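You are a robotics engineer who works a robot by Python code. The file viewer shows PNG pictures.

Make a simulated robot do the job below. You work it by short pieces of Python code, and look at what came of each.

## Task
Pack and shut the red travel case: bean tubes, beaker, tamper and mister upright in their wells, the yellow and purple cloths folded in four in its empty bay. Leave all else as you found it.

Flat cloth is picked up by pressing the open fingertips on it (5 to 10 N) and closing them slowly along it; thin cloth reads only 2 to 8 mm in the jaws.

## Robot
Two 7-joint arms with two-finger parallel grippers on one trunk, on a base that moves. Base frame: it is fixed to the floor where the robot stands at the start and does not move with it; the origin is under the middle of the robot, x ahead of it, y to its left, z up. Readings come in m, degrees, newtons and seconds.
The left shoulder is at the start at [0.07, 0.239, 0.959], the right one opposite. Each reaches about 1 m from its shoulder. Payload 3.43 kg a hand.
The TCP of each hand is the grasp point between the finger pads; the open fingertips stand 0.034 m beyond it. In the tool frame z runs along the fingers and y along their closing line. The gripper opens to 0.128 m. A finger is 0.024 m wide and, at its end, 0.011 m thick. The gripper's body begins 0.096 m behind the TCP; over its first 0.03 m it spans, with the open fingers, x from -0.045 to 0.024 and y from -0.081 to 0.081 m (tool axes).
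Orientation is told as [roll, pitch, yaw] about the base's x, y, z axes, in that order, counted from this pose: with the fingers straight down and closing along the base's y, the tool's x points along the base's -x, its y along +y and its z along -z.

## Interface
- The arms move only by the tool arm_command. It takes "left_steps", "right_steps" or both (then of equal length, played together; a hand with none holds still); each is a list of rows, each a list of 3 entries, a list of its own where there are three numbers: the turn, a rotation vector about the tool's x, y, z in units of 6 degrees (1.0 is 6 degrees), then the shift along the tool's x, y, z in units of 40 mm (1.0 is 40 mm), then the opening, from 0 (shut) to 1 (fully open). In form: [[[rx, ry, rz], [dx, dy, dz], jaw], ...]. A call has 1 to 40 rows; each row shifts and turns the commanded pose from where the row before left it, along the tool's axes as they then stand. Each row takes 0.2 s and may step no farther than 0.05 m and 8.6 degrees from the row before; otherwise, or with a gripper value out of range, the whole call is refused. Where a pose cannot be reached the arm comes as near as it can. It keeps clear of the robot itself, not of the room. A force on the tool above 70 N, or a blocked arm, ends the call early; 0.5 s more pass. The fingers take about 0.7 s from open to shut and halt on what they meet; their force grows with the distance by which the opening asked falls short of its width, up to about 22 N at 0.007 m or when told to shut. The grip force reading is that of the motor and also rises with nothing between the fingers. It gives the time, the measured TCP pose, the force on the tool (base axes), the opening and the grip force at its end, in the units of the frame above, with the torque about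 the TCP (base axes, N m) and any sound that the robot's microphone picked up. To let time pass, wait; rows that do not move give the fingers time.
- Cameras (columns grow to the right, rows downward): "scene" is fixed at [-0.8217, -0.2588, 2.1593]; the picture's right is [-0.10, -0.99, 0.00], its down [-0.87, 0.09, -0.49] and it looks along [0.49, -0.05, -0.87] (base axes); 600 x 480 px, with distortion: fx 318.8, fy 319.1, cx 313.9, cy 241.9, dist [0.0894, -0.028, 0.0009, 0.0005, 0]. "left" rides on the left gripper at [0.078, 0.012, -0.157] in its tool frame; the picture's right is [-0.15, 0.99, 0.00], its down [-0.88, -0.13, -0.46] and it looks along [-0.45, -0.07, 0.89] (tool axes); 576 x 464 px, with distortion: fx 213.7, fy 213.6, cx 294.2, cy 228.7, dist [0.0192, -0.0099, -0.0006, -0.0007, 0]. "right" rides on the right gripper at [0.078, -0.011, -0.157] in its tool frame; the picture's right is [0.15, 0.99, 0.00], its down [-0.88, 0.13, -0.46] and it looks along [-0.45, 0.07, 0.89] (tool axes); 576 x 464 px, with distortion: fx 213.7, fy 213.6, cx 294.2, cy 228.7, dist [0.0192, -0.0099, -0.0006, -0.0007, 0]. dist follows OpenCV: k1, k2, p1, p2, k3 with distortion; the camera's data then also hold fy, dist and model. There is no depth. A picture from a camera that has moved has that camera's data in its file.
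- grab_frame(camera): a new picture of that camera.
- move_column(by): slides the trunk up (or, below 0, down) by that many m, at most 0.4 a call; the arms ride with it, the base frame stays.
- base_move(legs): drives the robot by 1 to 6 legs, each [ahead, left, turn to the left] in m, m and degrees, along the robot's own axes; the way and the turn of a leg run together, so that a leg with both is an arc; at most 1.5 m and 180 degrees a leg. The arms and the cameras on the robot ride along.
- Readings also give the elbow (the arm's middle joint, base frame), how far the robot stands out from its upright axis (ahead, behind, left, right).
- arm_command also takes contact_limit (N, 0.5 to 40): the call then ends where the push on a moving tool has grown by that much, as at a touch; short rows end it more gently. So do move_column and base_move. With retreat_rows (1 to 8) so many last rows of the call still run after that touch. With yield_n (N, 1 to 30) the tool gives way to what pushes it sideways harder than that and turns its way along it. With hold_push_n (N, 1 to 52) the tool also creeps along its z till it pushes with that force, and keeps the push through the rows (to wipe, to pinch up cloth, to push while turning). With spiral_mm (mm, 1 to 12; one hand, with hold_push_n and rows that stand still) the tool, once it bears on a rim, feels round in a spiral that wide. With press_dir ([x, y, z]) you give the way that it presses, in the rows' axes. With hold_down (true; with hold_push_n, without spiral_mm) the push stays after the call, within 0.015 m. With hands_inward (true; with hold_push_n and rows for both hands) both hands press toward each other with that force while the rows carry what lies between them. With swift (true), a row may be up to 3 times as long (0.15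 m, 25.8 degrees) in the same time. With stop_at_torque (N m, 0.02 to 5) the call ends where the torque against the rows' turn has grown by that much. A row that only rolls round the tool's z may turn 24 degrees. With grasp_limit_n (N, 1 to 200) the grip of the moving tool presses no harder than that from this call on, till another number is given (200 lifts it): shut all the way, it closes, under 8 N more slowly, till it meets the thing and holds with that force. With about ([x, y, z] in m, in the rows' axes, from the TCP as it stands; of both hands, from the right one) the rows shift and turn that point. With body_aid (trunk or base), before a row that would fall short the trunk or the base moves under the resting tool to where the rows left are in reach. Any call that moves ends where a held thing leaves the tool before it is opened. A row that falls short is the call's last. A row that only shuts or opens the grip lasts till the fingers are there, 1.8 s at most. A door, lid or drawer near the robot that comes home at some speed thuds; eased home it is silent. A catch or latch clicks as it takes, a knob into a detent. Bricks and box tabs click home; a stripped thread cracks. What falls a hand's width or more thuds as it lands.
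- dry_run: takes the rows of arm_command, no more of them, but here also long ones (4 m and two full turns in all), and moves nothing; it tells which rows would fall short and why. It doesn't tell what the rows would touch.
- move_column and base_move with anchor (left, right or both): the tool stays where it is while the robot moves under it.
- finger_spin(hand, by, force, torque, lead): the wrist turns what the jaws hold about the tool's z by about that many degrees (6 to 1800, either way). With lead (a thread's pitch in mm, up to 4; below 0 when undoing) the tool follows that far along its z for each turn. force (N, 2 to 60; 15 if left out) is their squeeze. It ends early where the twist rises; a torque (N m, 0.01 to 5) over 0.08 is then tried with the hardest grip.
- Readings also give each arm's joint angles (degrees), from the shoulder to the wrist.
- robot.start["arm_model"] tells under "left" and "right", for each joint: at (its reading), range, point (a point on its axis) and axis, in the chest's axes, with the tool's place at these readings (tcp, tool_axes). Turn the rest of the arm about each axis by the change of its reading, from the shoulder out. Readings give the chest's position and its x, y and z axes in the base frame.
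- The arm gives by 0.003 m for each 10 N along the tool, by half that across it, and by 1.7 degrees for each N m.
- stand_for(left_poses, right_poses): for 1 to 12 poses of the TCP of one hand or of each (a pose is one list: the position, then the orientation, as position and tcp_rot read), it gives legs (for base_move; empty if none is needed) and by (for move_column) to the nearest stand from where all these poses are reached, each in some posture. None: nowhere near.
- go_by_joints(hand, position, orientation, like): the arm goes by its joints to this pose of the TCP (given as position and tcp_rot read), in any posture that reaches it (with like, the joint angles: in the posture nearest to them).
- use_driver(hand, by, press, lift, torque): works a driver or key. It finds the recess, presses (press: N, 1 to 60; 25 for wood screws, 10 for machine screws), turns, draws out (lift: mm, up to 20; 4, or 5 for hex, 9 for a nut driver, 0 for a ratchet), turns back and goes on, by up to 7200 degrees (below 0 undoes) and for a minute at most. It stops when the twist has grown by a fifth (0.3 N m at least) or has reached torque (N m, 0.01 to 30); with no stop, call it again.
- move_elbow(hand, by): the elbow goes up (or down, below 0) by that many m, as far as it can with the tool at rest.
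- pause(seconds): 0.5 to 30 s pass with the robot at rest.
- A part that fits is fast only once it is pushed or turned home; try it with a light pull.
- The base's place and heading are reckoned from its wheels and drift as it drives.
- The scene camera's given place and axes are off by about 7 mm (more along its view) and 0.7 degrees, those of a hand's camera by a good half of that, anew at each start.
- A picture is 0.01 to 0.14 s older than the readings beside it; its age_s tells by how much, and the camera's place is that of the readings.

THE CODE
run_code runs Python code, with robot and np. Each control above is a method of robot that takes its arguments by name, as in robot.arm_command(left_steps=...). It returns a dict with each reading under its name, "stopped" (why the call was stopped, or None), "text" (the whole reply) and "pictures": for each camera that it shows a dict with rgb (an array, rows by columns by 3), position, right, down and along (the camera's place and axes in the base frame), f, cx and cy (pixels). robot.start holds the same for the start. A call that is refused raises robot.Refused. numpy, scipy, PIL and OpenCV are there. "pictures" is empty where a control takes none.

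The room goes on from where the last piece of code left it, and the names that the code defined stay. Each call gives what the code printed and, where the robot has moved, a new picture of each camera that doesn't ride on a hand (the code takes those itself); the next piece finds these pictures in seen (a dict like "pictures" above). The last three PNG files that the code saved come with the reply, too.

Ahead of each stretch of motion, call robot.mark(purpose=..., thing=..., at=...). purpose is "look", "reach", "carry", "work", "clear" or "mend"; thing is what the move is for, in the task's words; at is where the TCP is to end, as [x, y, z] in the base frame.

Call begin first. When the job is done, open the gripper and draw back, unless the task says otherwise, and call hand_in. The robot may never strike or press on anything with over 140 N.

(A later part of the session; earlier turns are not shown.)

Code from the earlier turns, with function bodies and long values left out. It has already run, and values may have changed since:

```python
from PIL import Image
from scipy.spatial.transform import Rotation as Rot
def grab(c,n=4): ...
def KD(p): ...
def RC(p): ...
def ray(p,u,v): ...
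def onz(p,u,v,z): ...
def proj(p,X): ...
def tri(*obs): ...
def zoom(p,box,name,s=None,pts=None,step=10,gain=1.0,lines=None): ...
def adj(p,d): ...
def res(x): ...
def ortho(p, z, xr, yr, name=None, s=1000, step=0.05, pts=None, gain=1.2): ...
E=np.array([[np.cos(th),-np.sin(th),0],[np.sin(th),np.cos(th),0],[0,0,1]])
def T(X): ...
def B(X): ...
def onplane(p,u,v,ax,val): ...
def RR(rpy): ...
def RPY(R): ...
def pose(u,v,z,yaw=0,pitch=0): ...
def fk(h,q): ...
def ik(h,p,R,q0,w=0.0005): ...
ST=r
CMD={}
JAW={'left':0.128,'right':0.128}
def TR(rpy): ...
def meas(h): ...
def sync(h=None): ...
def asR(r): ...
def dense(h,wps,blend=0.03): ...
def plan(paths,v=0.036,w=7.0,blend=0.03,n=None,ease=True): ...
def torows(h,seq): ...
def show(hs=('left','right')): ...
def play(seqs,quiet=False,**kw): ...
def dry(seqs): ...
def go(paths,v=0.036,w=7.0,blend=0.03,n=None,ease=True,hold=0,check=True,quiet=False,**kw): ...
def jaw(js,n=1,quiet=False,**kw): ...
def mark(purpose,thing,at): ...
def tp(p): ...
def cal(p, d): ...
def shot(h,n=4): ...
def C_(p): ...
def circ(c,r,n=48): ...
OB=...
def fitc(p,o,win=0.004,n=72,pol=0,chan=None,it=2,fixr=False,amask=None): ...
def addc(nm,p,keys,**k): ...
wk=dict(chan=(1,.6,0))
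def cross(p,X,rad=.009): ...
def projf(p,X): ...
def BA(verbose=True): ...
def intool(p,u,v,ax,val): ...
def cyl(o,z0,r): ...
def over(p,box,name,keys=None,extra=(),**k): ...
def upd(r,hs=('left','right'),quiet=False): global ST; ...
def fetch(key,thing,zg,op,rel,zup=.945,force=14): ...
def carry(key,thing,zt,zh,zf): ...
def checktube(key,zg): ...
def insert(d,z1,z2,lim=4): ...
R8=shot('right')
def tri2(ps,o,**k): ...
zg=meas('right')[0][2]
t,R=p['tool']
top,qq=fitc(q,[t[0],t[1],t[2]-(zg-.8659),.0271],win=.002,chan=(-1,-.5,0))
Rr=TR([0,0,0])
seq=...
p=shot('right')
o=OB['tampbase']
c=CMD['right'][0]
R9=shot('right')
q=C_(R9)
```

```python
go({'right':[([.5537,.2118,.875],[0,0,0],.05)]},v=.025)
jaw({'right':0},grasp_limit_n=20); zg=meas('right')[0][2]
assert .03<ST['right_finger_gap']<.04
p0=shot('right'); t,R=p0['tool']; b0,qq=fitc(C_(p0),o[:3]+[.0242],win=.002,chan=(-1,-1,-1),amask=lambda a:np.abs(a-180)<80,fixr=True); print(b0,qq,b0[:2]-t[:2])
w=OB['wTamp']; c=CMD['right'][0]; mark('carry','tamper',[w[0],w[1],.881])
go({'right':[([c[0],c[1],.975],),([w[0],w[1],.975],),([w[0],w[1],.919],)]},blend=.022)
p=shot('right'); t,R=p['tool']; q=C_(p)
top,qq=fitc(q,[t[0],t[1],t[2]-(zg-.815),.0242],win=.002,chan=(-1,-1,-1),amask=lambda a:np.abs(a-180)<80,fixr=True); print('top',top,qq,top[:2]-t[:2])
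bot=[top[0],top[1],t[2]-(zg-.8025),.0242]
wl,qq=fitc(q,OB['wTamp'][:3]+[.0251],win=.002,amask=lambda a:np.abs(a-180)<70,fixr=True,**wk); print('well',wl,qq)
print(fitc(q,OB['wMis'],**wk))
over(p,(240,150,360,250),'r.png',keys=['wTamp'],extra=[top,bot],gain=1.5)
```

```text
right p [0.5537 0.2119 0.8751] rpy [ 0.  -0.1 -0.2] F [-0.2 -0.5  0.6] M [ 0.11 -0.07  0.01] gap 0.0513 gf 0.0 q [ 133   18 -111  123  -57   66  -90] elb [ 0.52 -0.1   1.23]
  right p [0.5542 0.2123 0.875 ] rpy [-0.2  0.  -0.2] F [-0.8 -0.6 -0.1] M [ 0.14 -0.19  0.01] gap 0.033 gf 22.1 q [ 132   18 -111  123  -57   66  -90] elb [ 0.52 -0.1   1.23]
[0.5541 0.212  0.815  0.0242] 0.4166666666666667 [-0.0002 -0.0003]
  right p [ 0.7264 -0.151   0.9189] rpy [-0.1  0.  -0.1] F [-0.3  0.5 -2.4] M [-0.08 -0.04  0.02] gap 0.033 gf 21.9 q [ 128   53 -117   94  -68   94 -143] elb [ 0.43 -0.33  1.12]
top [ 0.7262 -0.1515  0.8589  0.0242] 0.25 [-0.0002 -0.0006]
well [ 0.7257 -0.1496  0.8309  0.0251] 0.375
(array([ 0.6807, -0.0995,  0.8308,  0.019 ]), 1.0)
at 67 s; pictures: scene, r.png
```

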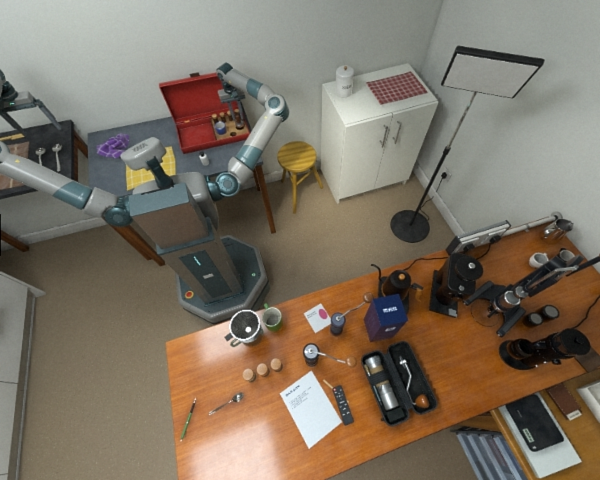

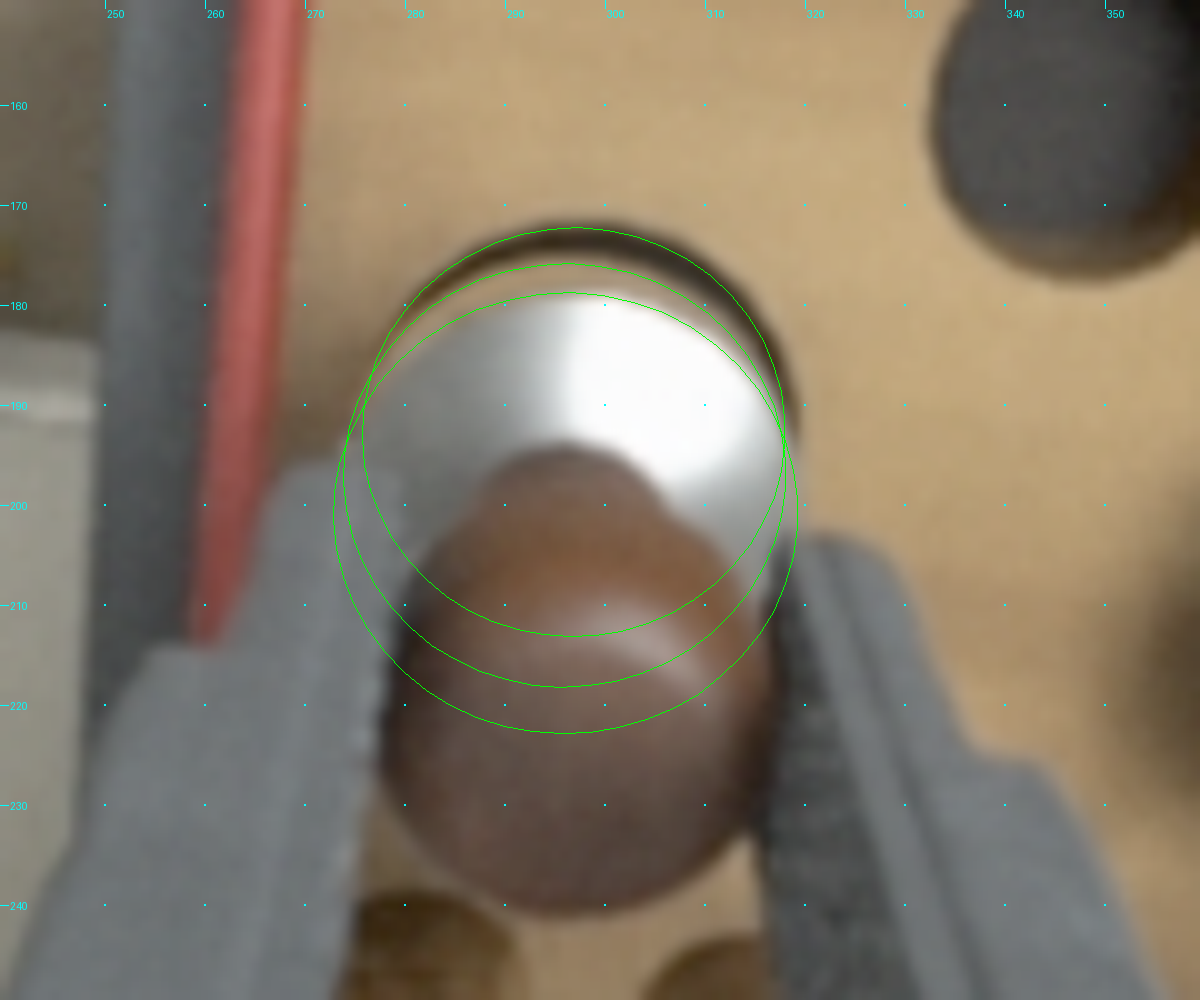

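```python
z=insert([-.0008,.0014],.908,.874,lim=6); print(z-zg)
p=shot('right'); zoom(p,(240,150,360,260),'r.png',gain=1.5)
```

```text
STOP stopped in row 4 (right hand): the force on the tool changed by as much as was asked; the commanded pose now lies on the row's line, as far along as the tool got {}
  right p [ 0.7255 -0.1489  0.8809] rpy [-0.2  0.  -0.1] F [-0.3  0.3 -2.4] M [-0.04 -0.05  0.02] gap 0.033 gf 21.3 q [ 126   54 -118   97  -70   90 -142] elb [ 0.44 -0.33  1.11]
0.005900000000000016
at 69 s; pictures: scene, r.png
```

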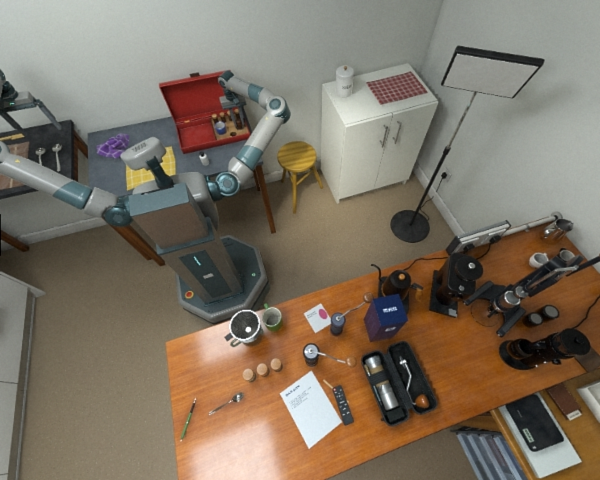

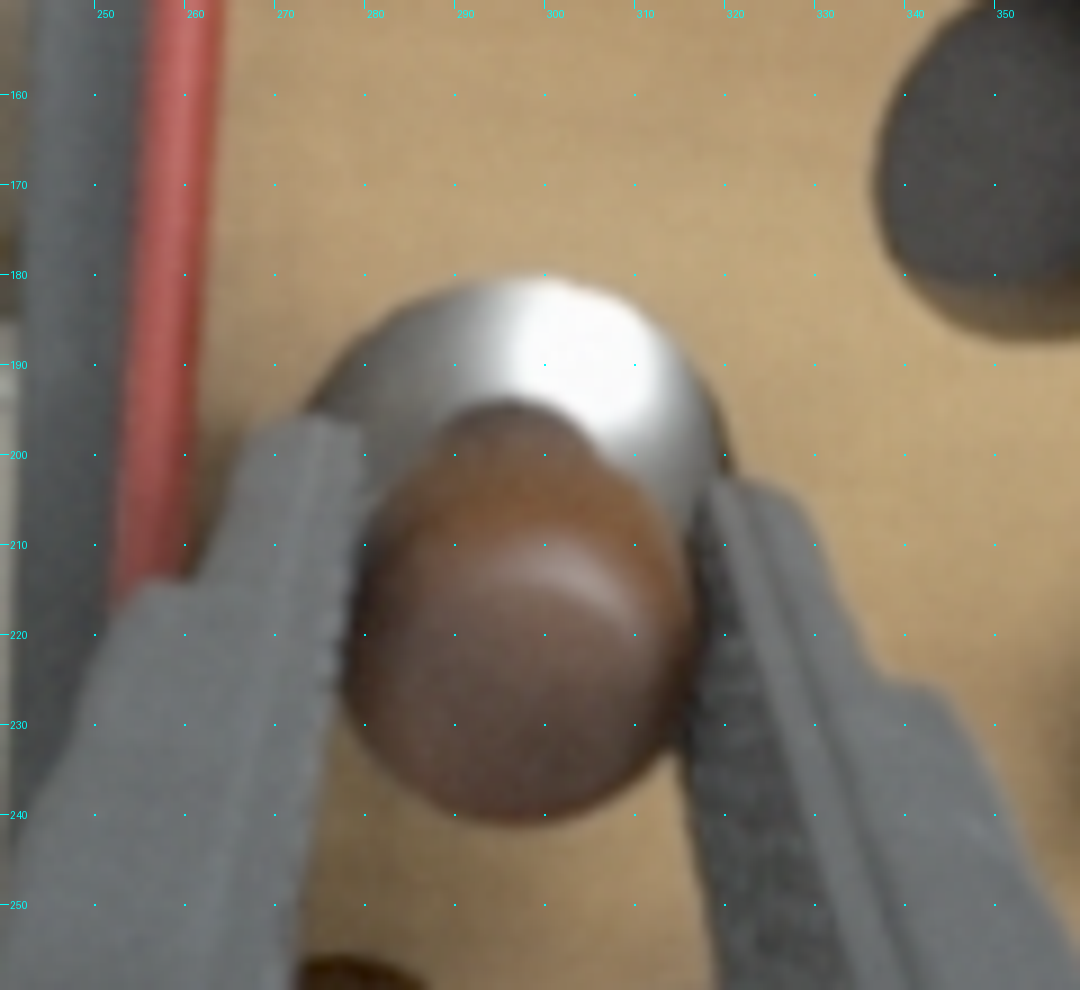

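```python
LAST='tamper'; OB['misbody'][0]=.5412; OB['misbody'][1]=.0916
fetch('misbody','mister',.868,.052,.042,zup=.945,force=12); zg=meas('right')[0][2]
assert .032<ST['right_finger_gap']<.04
w=OB['wMis']; c=CMD['right'][0]; mark('carry','mister',[w[0],w[1],.874])
go({'right':[([c[0],c[1],.94],),([w[0],w[1]+.001,.94],),([w[0],w[1]+.001,.91],)]},blend=.018)
p=shot('right'); t,R=p['tool']; q=C_(p)
cap,qq=fitc(q,[t[0],t[1],t[2]-(zg-.8788),.0104],win=.002); print('cap',cap,qq,cap[:2]-t[:2])
top,qq=fitc(q,[t[0],t[1],t[2]-(zg-.855),.0183],win=.002,chan=(-1,-1,-1),amask=lambda a:np.abs(a-180)<60,fixr=True); print('top',top,qq,top[:2]-t[:2])
bot=[top[0],top[1],t[2]-(zg-.8025),.018]
wl,qq=fitc(q,OB['wMis'][:3]+[.0191],win=.002,amask=lambda a:np.abs(a-180)<70,fixr=True,**wk); print('well',wl,qq)
over(p,(240,150,360,260),'r.png',keys=['wMis'],extra=[cap,top,bot],gain=1.5)
```

```text
right p [0.5408 0.0917 0.8681] rpy [ 0.2 -0.2 -0.2] F [-0.4  0.2  0.1] M [-0.02 -0.08  0.02] gap 0.051 gf 0.0 q [ 133   36 -113  134  -62   71  -94] elb [ 0.48 -0.23  1.2 ]
  right p [0.5409 0.0916 0.8687] rpy [ 0.2 -0.1  0.1] F [ 0.5 -0.4  2.3] M [ 0.09 -0.02  0.02] gap 0.035 gf 9.6 q [ 132   36 -112  134  -62   72  -95] elb [ 0.48 -0.23  1.2 ]
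  right p [ 0.6804 -0.1001  0.9102] rpy [0.2 0.  0.1] F [-0.4 -0.4  0.1] M [ 0.11 -0.09  0.01] gap 0.035 gf 10.7 q [ 131   53 -116  106  -66   91 -133] elb [ 0.43 -0.33  1.13]
cap [ 0.6808 -0.1003  0.9203  0.0102] 0.75 [ 0.0004 -0.0002]
top [ 0.6808 -0.0997  0.8965  0.0183] 0.2916666666666667 [0.0004 0.0004]
well [ 0.6809 -0.0995  0.8308  0.0191] 0.3888888888888889
at 77 s; pictures: scene, r.png
```

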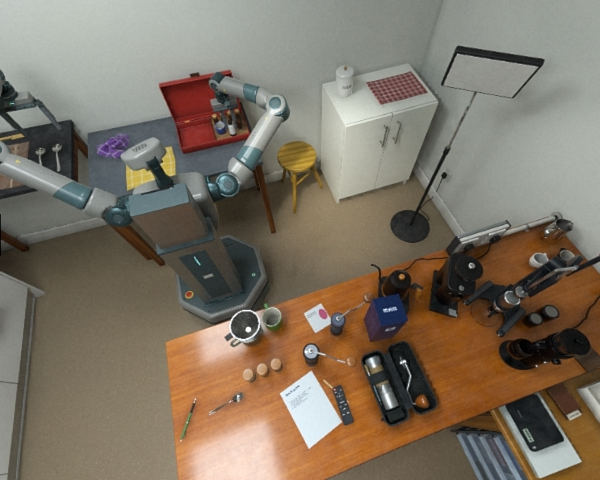

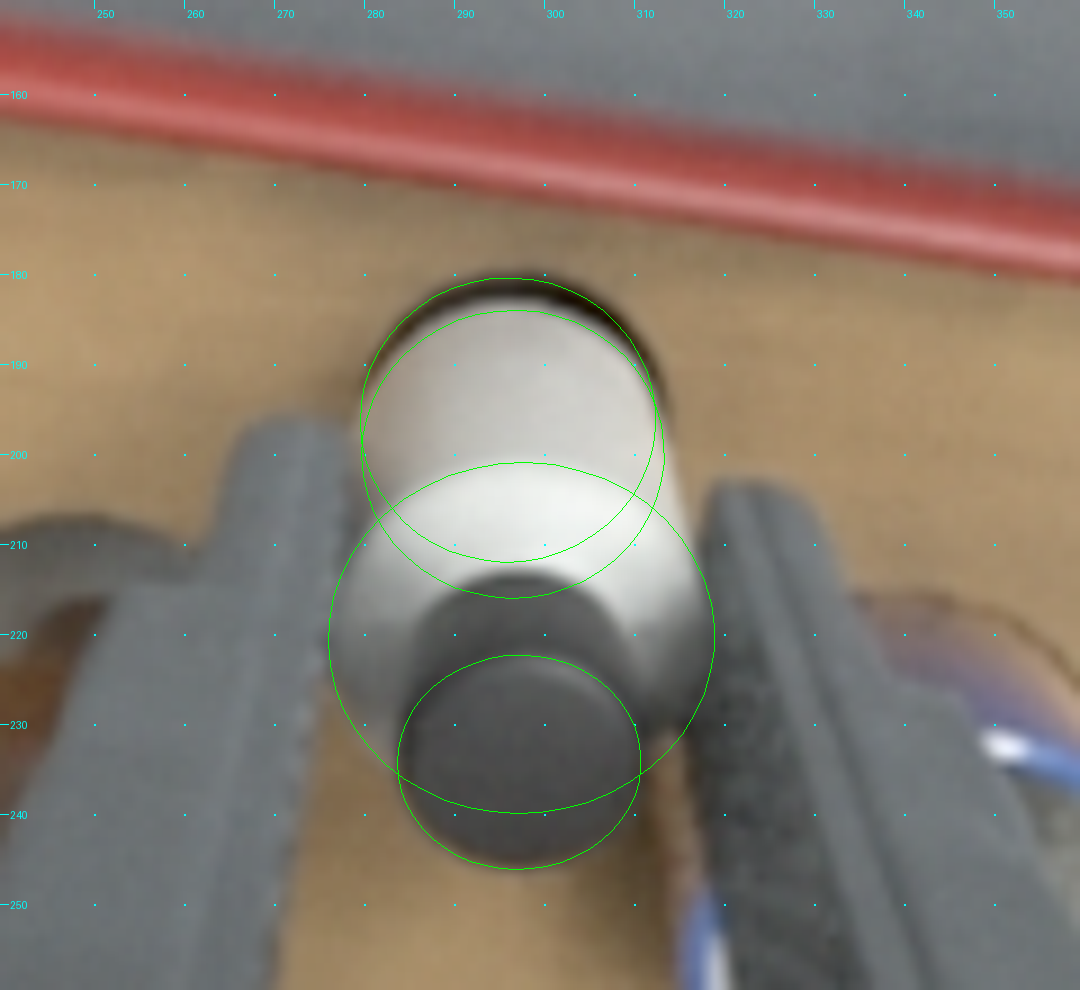

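```python
z=insert([0,.0002],.901,.868,lim=5); print(z-zg)
p=shot('right'); zoom(p,(200,130,400,300),'r.png',gain=1.5)
L2=shot('left',8)
ortho(C_(L2),.805,(.42,1.0),(.15,.72),'l.png',s=1700)
ortho(C_(R1t),.805,(.42,1.0),(.15,.72),'r2.png',s=1700)
```

```text
STOP stopped in row 4 (right hand): the force on the tool changed by as much as was asked; the commanded pose now lies on the row's line, as far along as the tool got {}
  right p [ 0.6808 -0.0992  0.8745] rpy [0.2 0.  0.1] F [-0.2  0.   1. ] M [-0.03 -0.04  0.01] gap 0.035 gf 10.7 q [ 127   54 -117  109  -69   88 -131] elb [ 0.43 -0.33  1.11]
0.005800000000000027
at 79 s; pictures: scene, r.png, l.png, r2.png
```

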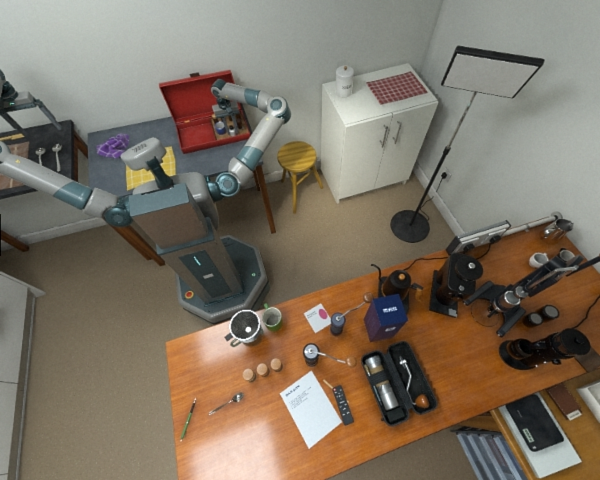

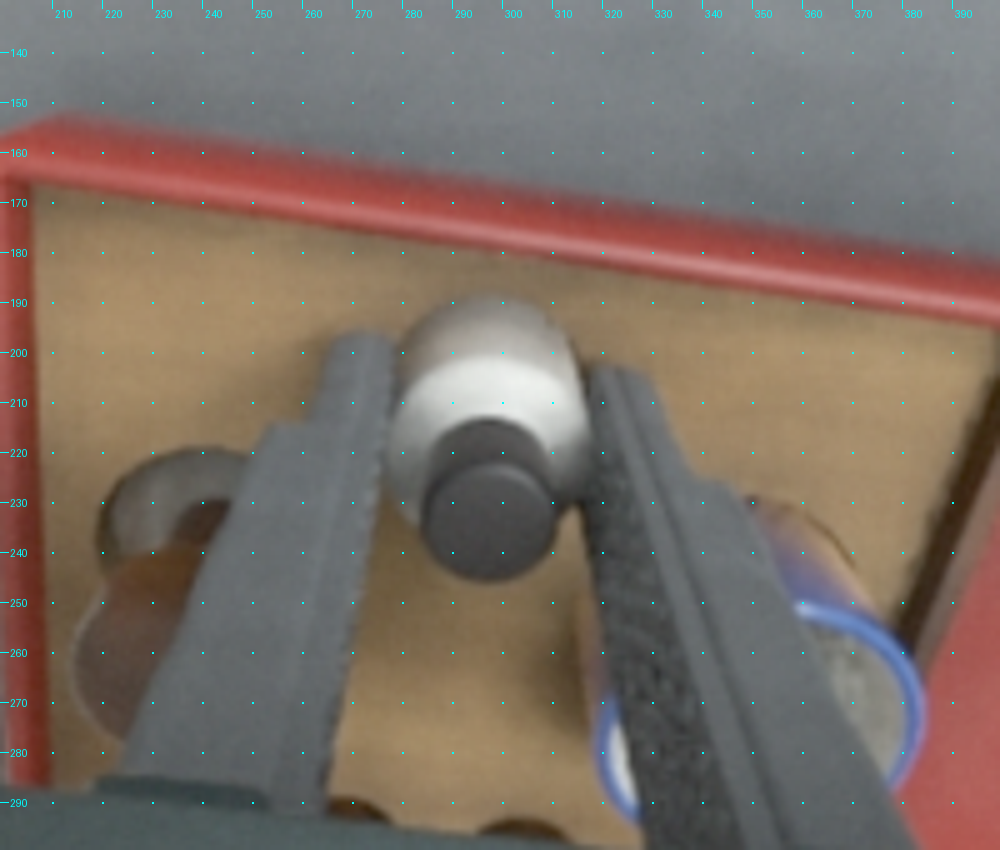

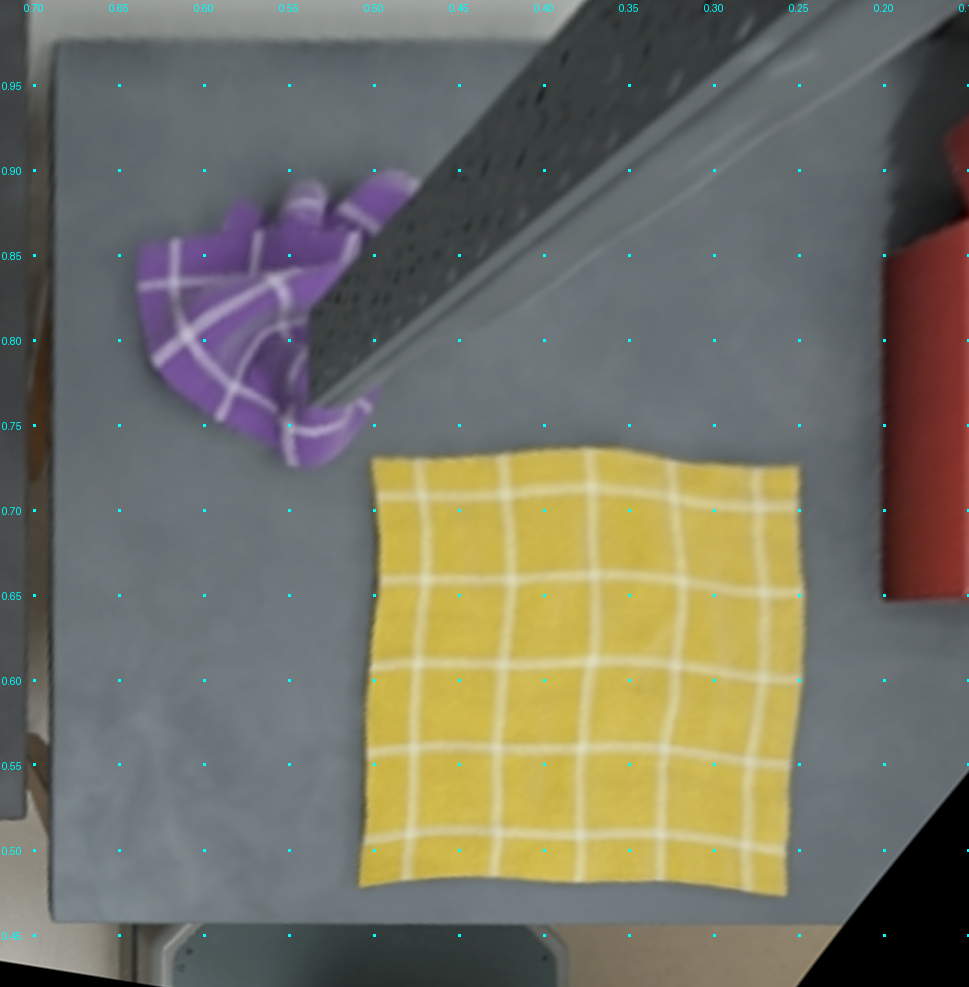

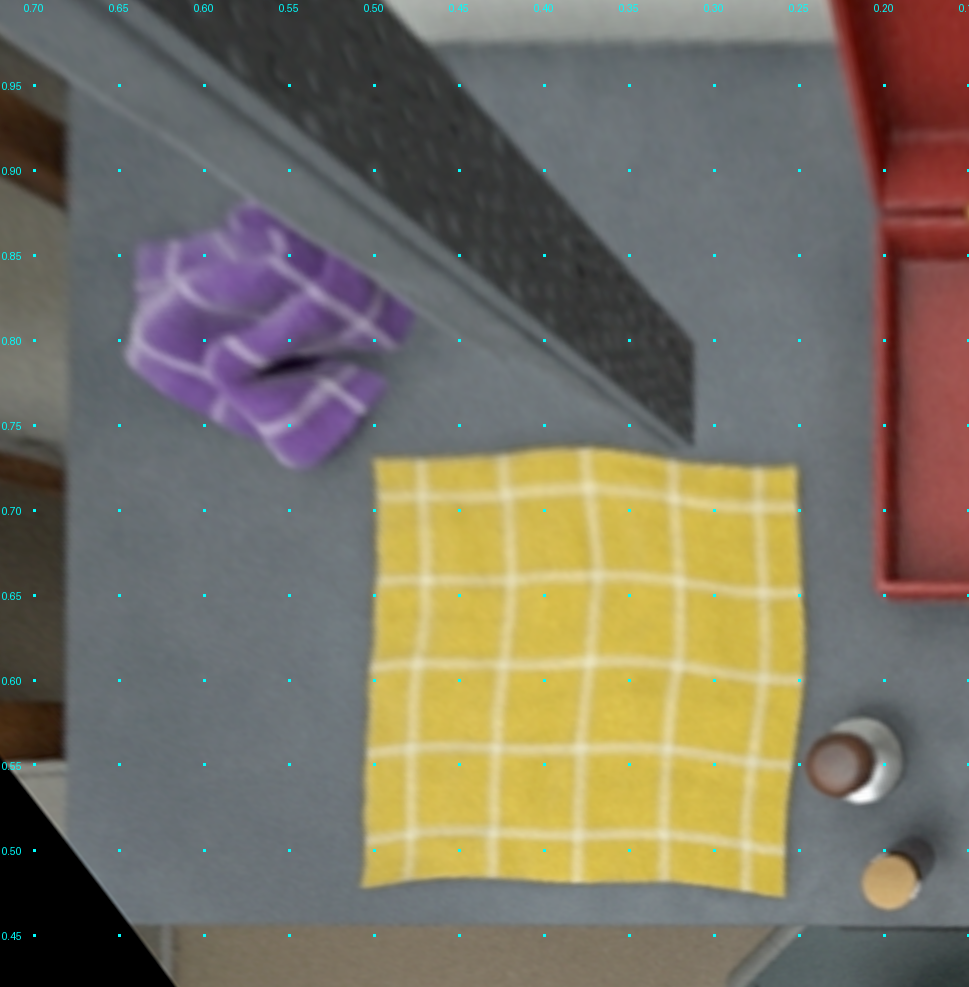

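```python
sync('left')
def tryp(h,wps,**k):
    s=plan({h:wps},**k); print(h,len(s[h]),dry(s))
tryp('left',[([.605,.465,.98],[0,0,-90],.06),([.605,.465,.85],)])
tryp('left',[([.605,.465,.98],[0,0,90],.06),([.605,.465,.85],)])
c=CMD['right'][0]
tryp('right',[([c[0],c[1],.96],),([.605,.29,.96],[0,0,90],.06),([.605,.29,.85],)])
tryp('right',[([c[0],c[1],.96],),([.605,.29,.96],[0,0,-90],.06),([.605,.29,.85],)])
def chest(): 
    A=np.array(ST['chest axes']); return T(ST['chest position']),E.T@A
print(chest())
def ikw(h,p,R,q0):
    c,A=chest(); q,e,a=ik(h,A.T@(np.array(p)-c),A.T@asR(R),np.array(q0,float)); return q,e,a,A@fk(h,q)[2][3]+c
def tilt(R,ax,deg): return Rot.from_rotvec(np.radians(deg)*np.array(ax,float)).as_matrix()@asR(R)
for h,v,y in [('left',.465,-90),('left',.465,90),('right',.29,90),('right',.29,-90)]:
    for q0 in ([ST[h+'_joint angles']]+([[140,30,-118,120,-55,70,-100],[140,30,-118,120,-55,70,100]] if h=='left' else [])):
        q=q0
        for p,R in [([.605,v,.84],TR([0,0,y])),([.53,v,.98],TR([0,0,y])),([.65,v,.85],tilt([0,0,y],[0,1,0],35))]:
            q,e,a,el=ikw(h,p,R,q); print(h,y,p,q.round(),round(e,3),round(a),el.round(2))
```

```text
left 18 every row is in reach
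left 19 every row is in reach
right 20 every row is in reach
right 20 every row is in reach
(array([0.1424, 0.2398, 0.9576]), array([[ 0.9003,  0.4354, -0.0032],
       [-0.4354,  0.9003,  0.0007],
       [ 0.0032,  0.0009,  1.    ]]))
left -90 [0.605, 0.465, 0.84] [-15.  96.  36. 141. 112. -98.  -9.] 0.001 1 [0.53 0.79 1.02]
left -90 [0.53, 0.465, 0.98] [   1.  106.   47.  138.  139. -106.   -2.] 0.0 0 [0.5  0.78 1.1 ]
left -90 [0.65, 0.465, 0.85] [ -35.  110.   35.  112.  134. -101.  -31.] 0.0 0 [0.58 0.73 1.08]
left -90 [0.605, 0.465, 0.84] [  79.   80.  -53.  141.  -67.  112. -169.] 0.007 12 [0.58 0.76 0.96]
left -90 [0.53, 0.465, 0.98] [ 148.   77.  -93.  139.  -40.  112. -169.] 0.004 3 [0.55 0.76 1.07]
left -90 [0.65, 0.465, 0.85] [  76.   79.  -58.  118.  -53.  112. -169.] 0.017 25 [0.59 0.75 0.95]
left -90 [0.605, 0.465, 0.84] [ 165.   84. -144.  141.  -68.   99.  169.] 0.001 2 [0.53 0.79 1.01]
left -90 [0.53, 0.465, 0.98] [ 167.   77. -119.  136.  -40.  109.  169.] 0.006 12 [0.52 0.78 1.08]
left -90 [0.65, 0.465, 0.85] [ 138.   73. -135.  112.  -47.  105.  152.] 0.0 0 [0.59 0.74 1.05]
left 90 [0.605, 0.465, 0.84] [  2. 144. -16. 141. 127. -45. 142.] 0.001 1 [0.44 0.65 1.3 ]
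left 90 [0.53, 0.465, 0.98] [ 26. 144.  -4. 138. 145. -74. 140.] 0.0 0 [0.3  0.71 1.28]
left 90 [0.65, 0.465, 0.85] [-21. 133.  -1. 112. 148. -82. 125.] 0.0 0 [0.56 0.65 1.22]
left 90 [0.605, 0.465, 0.84] [ 146.   85. -123.  141.  -68.  101.   -8.] 0.001 1 [0.54 0.79 1.  ]
left 90 [0.53, 0.465, 0.98] [ 164.   77. -112.  138.  -40.  110.    3.] 0.0 0 [0.53 0.77 1.08]
left 90 [0.65, 0.465, 0.85] [ 133.   74. -129.  112.  -48.  106.  -26.] 0.0 0 [0.59 0.74 1.04]
left 90 [0.605, 0.465, 0.84] [ 142.   86. -119.  141.  -68.  102.   -7.] 0.001 1 [0.54 0.79 1.  ]
left 90 [0.53, 0.465, 0.98] [ 160.   77. -108.  138.  -40.  111.    4.] 0.0 0 [0.53 0.77 1.07]
left 90 [0.65, 0.465, 0.85] [ 130.   75. -124.  112.  -48.  107.  -25.] 0.0 0 [0.59 0.74 1.03]
right 90 [0.605, 0.29, 0.84] [  97.  -17.  -78.   96.  -90.   99. -169.] 0.007 16 [ 0.52 -0.04  1.01]
right 90 [0.53, 0.29, 0.98] [ 104.  -19.  -60.   95.  -76.  112. -169.] 0.004 8 [ 0.51 -0.02  1.07]
right 90 [0.65, 0.29, 0.85] [  82.  -20.  -62.   69.  -79.  111. -169.] 0.021 33 [ 0.53 -0.02  0.92]
right -90 [0.605, 0.29, 0.84] [ 130.  -20. -110.   88.  -46.   64.  -26.] 0.0 0 [0.45 0.02 1.2 ]
right -90 [0.53, 0.29, 0.98] [142. -12. -98.  92. -37.  74. -23.] 0.0 0 [ 0.38 -0.01  1.28]
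right -90 [0.65, 0.29, 0.85] [101. -20. -90.  59. -50.  98. -31.] 0.01 14 [ 0.52 -0.01  1.04]
at 79 s; pictures: scene
```

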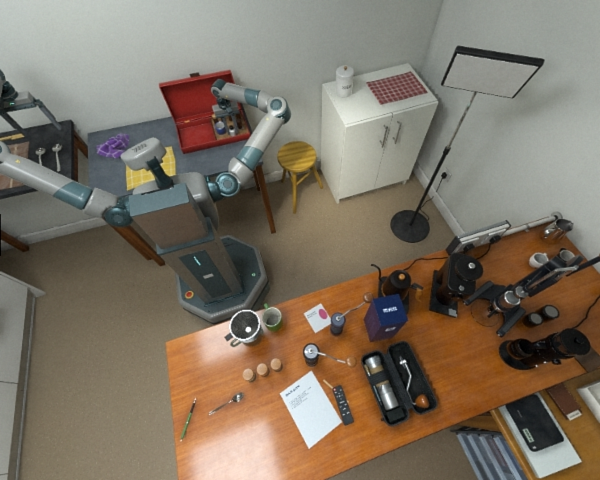

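```python
def chest(): 
    A=np.array(ST['chest axes']).T; return T(ST['chest position']),E.T@A
for h,v,y in [('left',.465,-90),('left',.465,90),('right',.29,90),('right',.29,-90)]:
    for q0 in ([ST[h+'_joint angles']]+([[140,30,-118,120,-55,70,-100]] if h=='left' else [])):
        q=q0
        for p,R in [([.605,v,.84],TR([0,0,y])),([.53,v,.98],TR([0,0,y])),([.65,v,.85],tilt([0,0,y],[0,1,0],30))]:
            q,e,a,el=ikw(h,p,R,q); print(h,y,p,q.round(),round(e,3),round(a),el.round(2))
def coarse(h,wps):
    p,R=CMD[h]; j=JAW[h]; s=[]
    for w in wps:
        p=np.array(w[0],float)
        if len(w)>1 and w[1] is not None: R=asR(w[1])
        if len(w)>2 and w[2] is not None: j=w[2]
        s.append((p,R,j))
    return s
c=CMD['right'][0]; l=CMD['left'][0]
for yr,yl in [(90,-90),(-90,-90),(90,90)]:
    f=lambda v,y:[([.605,v,.96],[0,0,y],.06),([.605,v,.84],),([.53,v,.98],),([.58,v,.93],tilt([0,0,y],[0,1,0],15)),([.66,v,.845],tilt([0,0,y],[0,1,0],30))]
    print(yr,yl,dry({'right':coarse('right',[([c[0],c[1],.96],)]+f(.29,yr)),'left':coarse('left',[(l,)]+f(.465,yl))}))
```

```text
left -90 [0.605, 0.465, 0.84] [-43. 138.  49. 126. 116. -68. -23.] 0.0 0 [0.45 0.75 1.19]
left -90 [0.53, 0.465, 0.98] [-26. 134.  58. 127. 134. -83. -24.] 0.0 0 [0.37 0.76 1.24]
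left -90 [0.65, 0.465, 0.85] [-61. 144.  60.  96. 136. -96. -40.] 0.0 0 [0.54 0.7  1.12]
left -90 [0.605, 0.465, 0.84] [  89.   45.  -67.  131.  -81.  112. -169.] 0.009 16 [0.54 0.76 0.97]
left -90 [0.53, 0.465, 0.98] [ 107.   47.  -61.  129.  -55.  112. -169.] 0.007 9 [0.51 0.77 1.07]
left -90 [0.65, 0.465, 0.85] [  87.   43.  -68.  106.  -64.  112. -169.] 0.017 30 [0.55 0.75 0.95]
left 90 [0.605, 0.465, 0.84] [-35. 144.  38. 126. 121. -59. 151.] 0.0 0 [0.44 0.71 1.24]
left 90 [0.53, 0.465, 0.98] [-18. 139.  46. 127. 138. -76. 149.] 0.0 0 [0.34 0.74 1.28]
left 90 [0.65, 0.465, 0.85] [-61. 144.  60.  96. 136. -96. 140.] 0.0 0 [0.54 0.7  1.12]
left 90 [0.605, 0.465, 0.84] [ 146.   35. -144.  126.  -58.   57.  -30.] 0.0 0 [0.44 0.71 1.24]
left 90 [0.53, 0.465, 0.98] [ 163.   40. -136.  127.  -41.   75.  -33.] 0.0 0 [0.33 0.73 1.28]
left 90 [0.65, 0.465, 0.85] [ 129.   29. -138.   96.  -35.   87.  -51.] 0.0 0 [0.53 0.66 1.18]
right 90 [0.605, 0.29, 0.84] [  93.    8.  -74.  108.  -82.  105. -169.] 0.0 0 [ 0.64 -0.03  0.99]
right 90 [0.53, 0.29, 0.98] [ 107.    5.  -65.  109.  -64.  109. -159.] 0.0 0 [ 0.61 -0.01  1.09]
right 90 [0.65, 0.29, 0.85] [  84.    7.  -65.   85.  -69.  112. -169.] 0.008 14 [ 0.64 -0.02  0.93]
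right -90 [0.605, 0.29, 0.84] [ 143.   -5. -133.  108.  -32.   47.  -24.] 0.0 0 [0.48 0.06 1.29]
right -90 [0.53, 0.29, 0.98] [ 157.    2. -122.  109.  -23.   62.  -24.] 0.0 0 [0.39 0.01 1.35]
right -90 [0.65, 0.29, 0.85] [ 123.   -2. -129.   78.  -20.   84.  -40.] 0.0 0 [0.58 0.04 1.17]
90 -90 right hand would fall short: row 6 (row 6: joint 6, 7 at its end (1 is at the shoulder); short by 0.082 m and 11.0 degrees; another posture of the arm reaches the last pose; with body_aid the robot looks for a place from which the rows are in reach)
-90 -90 every row is in reach
90 90 right hand would fall short: row 6 (row 6: joint 6, 7 at its end (1 is at the shoulder); short by 0.082 m and 11.0 degrees; another posture of the arm reaches the last pose; with body_aid the robot looks for a place from which the rows are in reach)
at 79 s; pictures: scene
```

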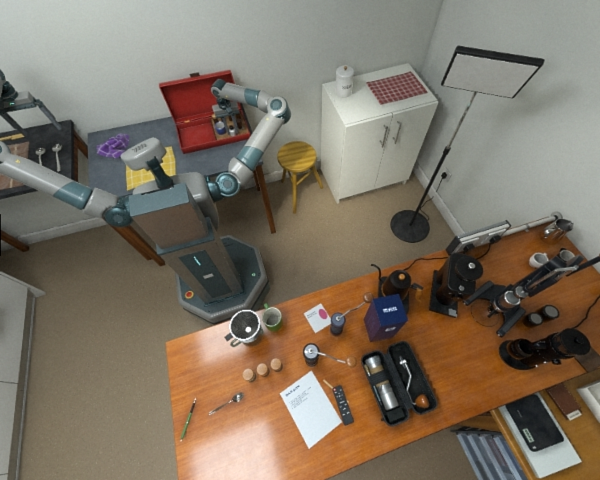

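```python
c=CMD['right'][0]; l=CMD['left'][0]
mark('clear','mister',[c[0],c[1],.95]); jaw({'right':.043},quiet=True)
mark('reach','yellow cloth',[.6015,.285,.84])
go({'right':[([c[0],c[1],.955],[0,0,0],.043),([.6015,.285,.95],[0,0,-90],.06),([.6015,.285,.852],)],
    'left':[(l+[-.01,-.03,-.02],[0,0,-10],.12),([.6065,.467,.95],[0,0,-90],.06),([.6065,.467,.852],)]},blend=.035)
def both(z=.805,xr=(.42,1.0),yr=(.1,.72),s=1500,raw=True):
    global PL,PR
    PL=shot('left');PR=shot('right')
    a=np.hstack([PL['rgb'][:330],PR['rgb'][:330]]); Image.fromarray(a).resize((1728,495),Image.LANCZOS).save('raw.png')
    ortho(C_(PL),z,xr,yr,'l.png',s=s); ortho(C_(PR),z,xr,yr,'r.png',s=s)
both()
```

```text
right p [0.6017 0.2853 0.8517] rpy [  0.3   0.  -90.1] F [-0.3  0.6  1. ] M [-0.11 -0.06  0.04] gap 0.0602 gf 0.1 q [ 138    2 -124  110  -45   54  -13] elb [0.51 0.01 1.27]
  left p [0.6057 0.4667 0.8524] rpy [  0.    0.  -90.1] F [-0.  -0.2  0. ] M [ 0.03 -0.01  0.  ] gap 0.0588 gf 0.1 q [-40 138  48 126 118 -68 -24] elb [0.45 0.74 1.2 ]
at 85 s; pictures: scene, raw.png, l.png, r.png
```

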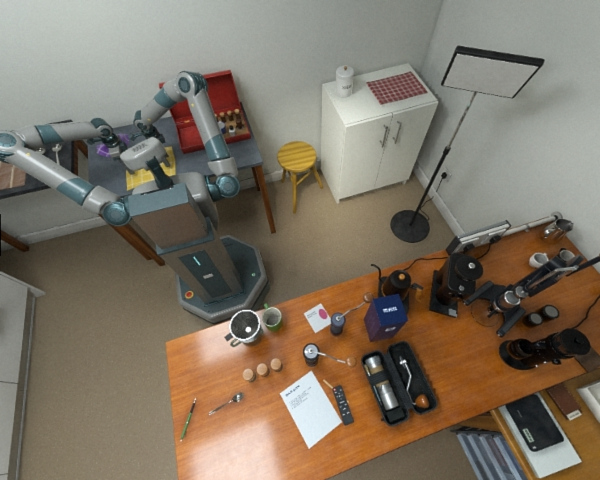

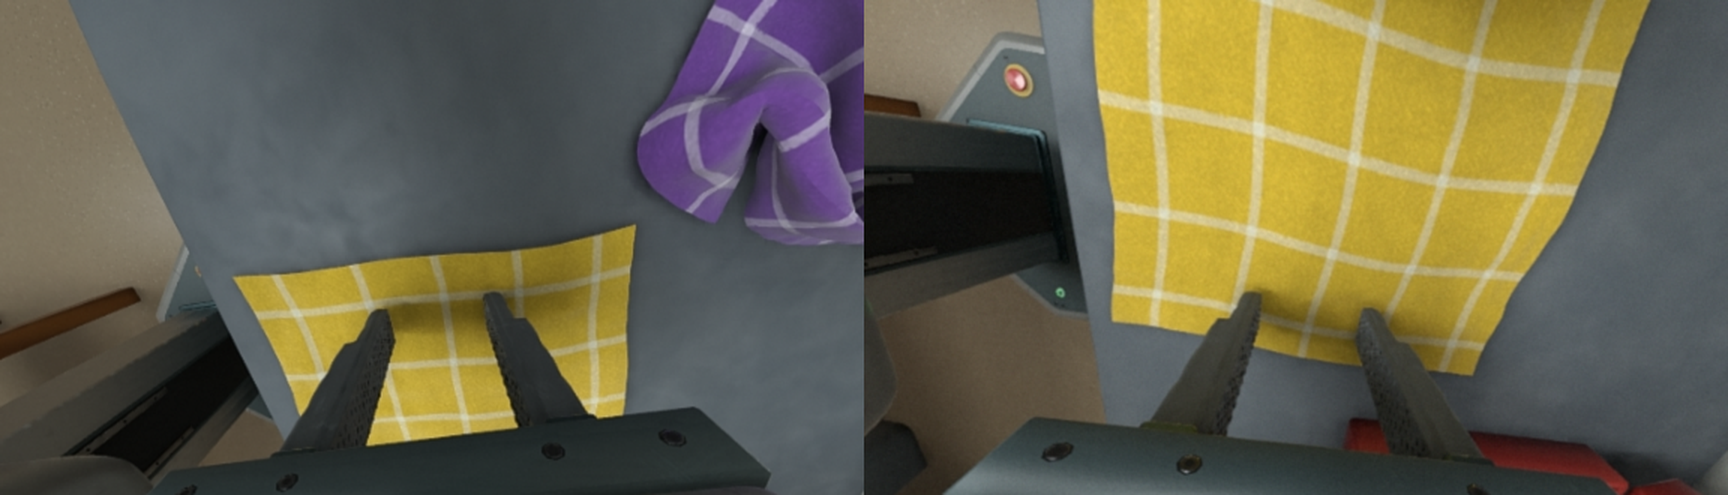

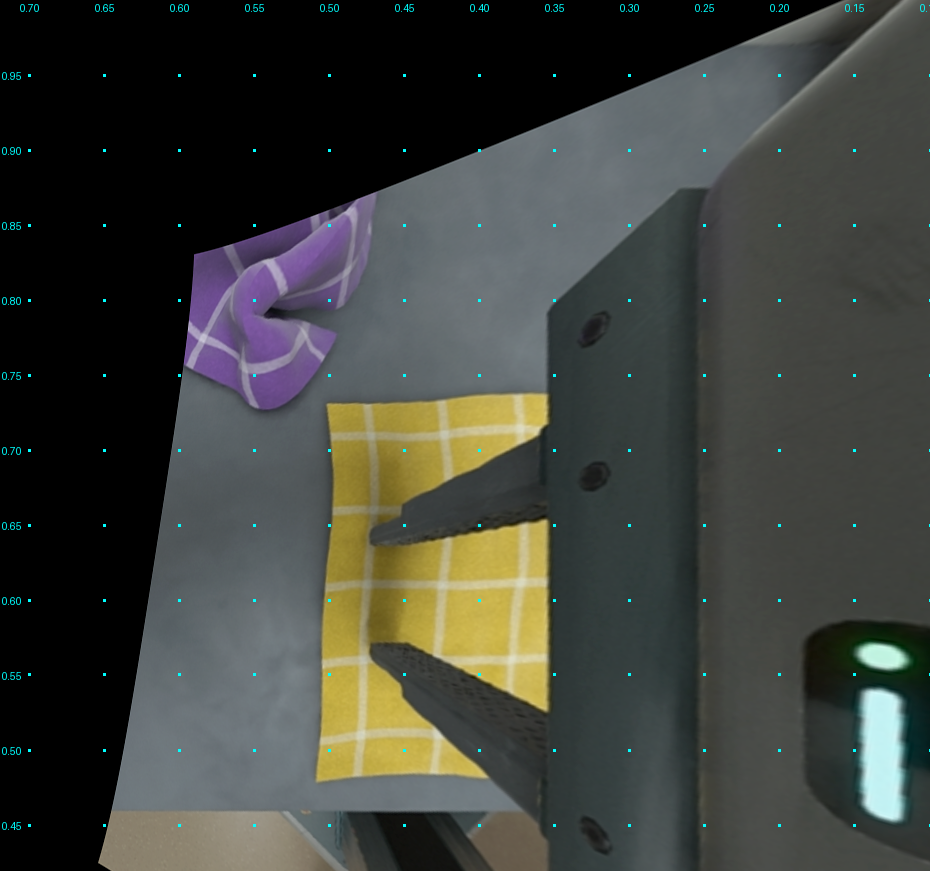

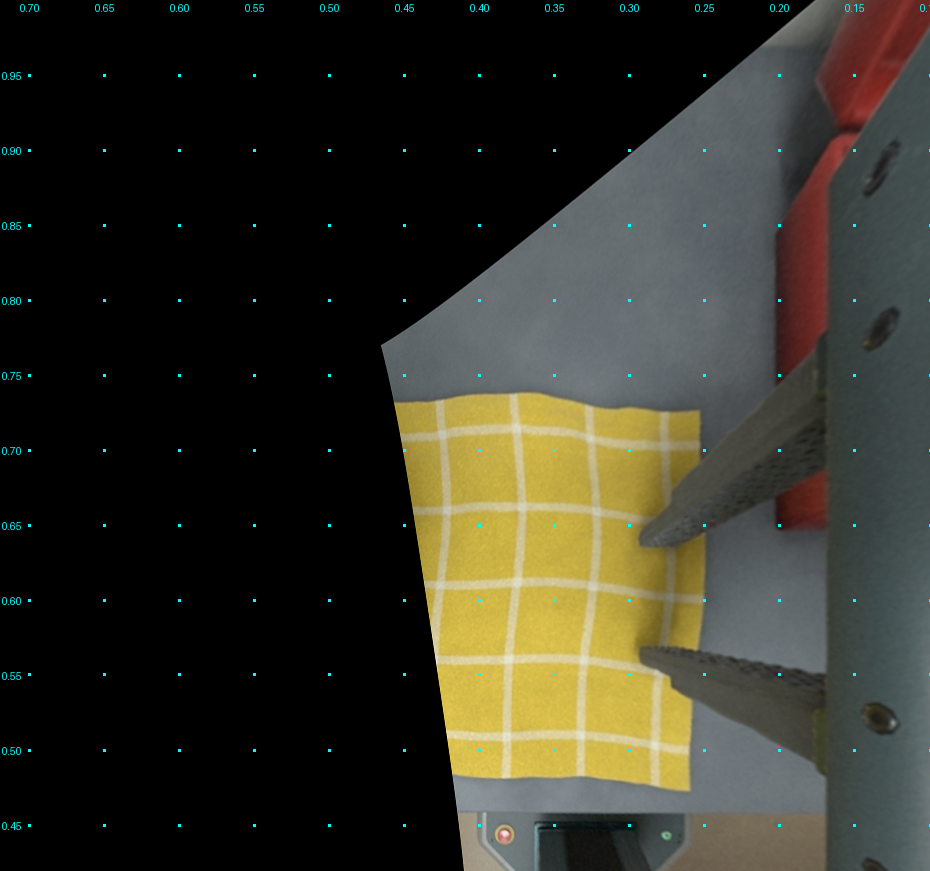

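```python
mark('work','yellow cloth',[.6015,.285,.838])
def press(hs,n=6,F=7):
    play({h:[(CMD[h][0],CMD[h][1],JAW[h])]*n for h in hs},hold_push_n=F,grasp_limit_n=200)
def pinch(hs,n=9,F=7):
    play({h:[(CMD[h][0],CMD[h][1],JAW[h]*max(0,1-(i+1)/n)) for i in range(n+2)] for h in hs},hold_push_n=F)
press(['left','right']); print(ST['left_mean force'],ST['right_mean force'])
assert ST['left_force'][2]>4 and ST['right_force'][2]>4
pinch(['left','right'])
both()
```

```text
left p [0.6065 0.4671 0.8394] rpy [  0.    0.1 -90.1] F [0.1 0.1 0.6] M [-0.01  0.01  0.01] gap 0.0588 gf 0.0 q [-41 138  48 127 116 -67 -23] elb [0.45 0.74 1.2 ]
  right p [0.6018 0.2853 0.8401] rpy [  0.2   0.  -90.2] F [0.  0.2 0.6] M [-0.04  0.01  0.05] gap 0.0602 gf 0.0 q [ 137    2 -124  110  -46   53  -12] elb [0.51 0.01 1.26]
[0.07, -0.02, 0.49] [-0.26, -0.05, 0.62]
Traceback (most recent call last):
  File "code34", line 8, in <module>
    assert ST['left_force'][2]>4 and ST['right_force'][2]>4
           ^^^^^^^^^^^^^^^^^^^^^^^^^^^^^^^^^^^^^^^^^^^^^^^^
AssertionError
at 87 s; pictures: scene
```

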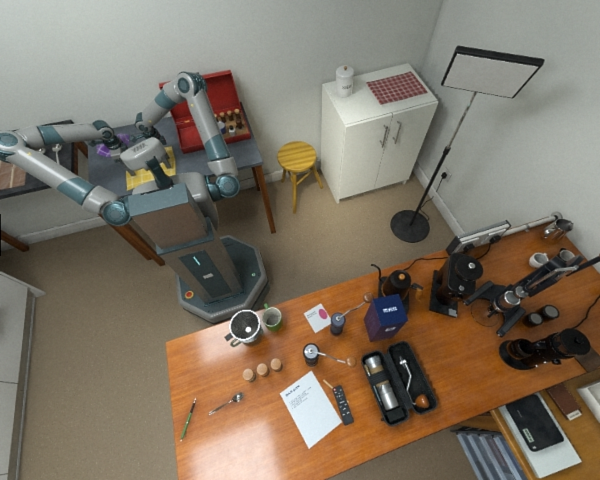

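```python
print(ST['text'][-400:])
def pinch(hs,n0=5,n=9,F=7):
    r=play({h:[(CMD[h][0],CMD[h][1],JAW[h])]*n0+[(CMD[h][0],CMD[h][1],JAW[h]*max(0,1-(i+1)/n)) for i in range(n+2)] for h in hs},hold_push_n=F,grasp_limit_n=200)
    print([ (h,r.get(h+'_mean force')) for h in hs])
pinch(['left','right'])
both()
zoom(PL,(220,150,370,280),'l.png',gain=1.3);zoom(PR,(220,150,370,280),'r.png',gain=1.3)
```

```text
.496, 0.129, 1.262]
left joints allow a turn about the tool's z of: [150.0, -200.0]
right joints allow a turn about the tool's z of: [220.0, -180.0]
trunk travel left (down, up): [-0.438, 0.502]
robot x, y, heading: [0.0811, 0.267, 13.0]
stands out: [0.53, 0.3, 0.59, 0.31]
chest position: [0.0843, 0.267, 0.9584]
chest axes: [[0.9755, 0.22, -0.0036], [-0.22, 0.9755, -0.0013], [0.0032, 0.0021, 1.0]]
  left p [0.6061 0.4665 0.8354] rpy [  0.3  -0.3 -90. ] F [-0.2 -1.8  7.6] M [0.07 0.   0.  ] gap 0.0058 gf 2.4 q [-41 138  47 127 115 -66 -23] elb [0.45 0.74 1.2 ]
  right p [0.6021 0.2861 0.8354] rpy [  0.    0.  -90.2] F [-0.6 -0.7  7. ] M [ 0.14 -0.06  0.01] gap 0.0082 gf 8.3 q [ 137    1 -125  110  -46   53  -12] elb [0.52 0.01 1.26]
[('left', [0.15, -0.48, 6.61]), ('right', [-0.37, -0.53, 6.56])]
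at 96 s; pictures: scene, raw.png, l.png, r.png
```

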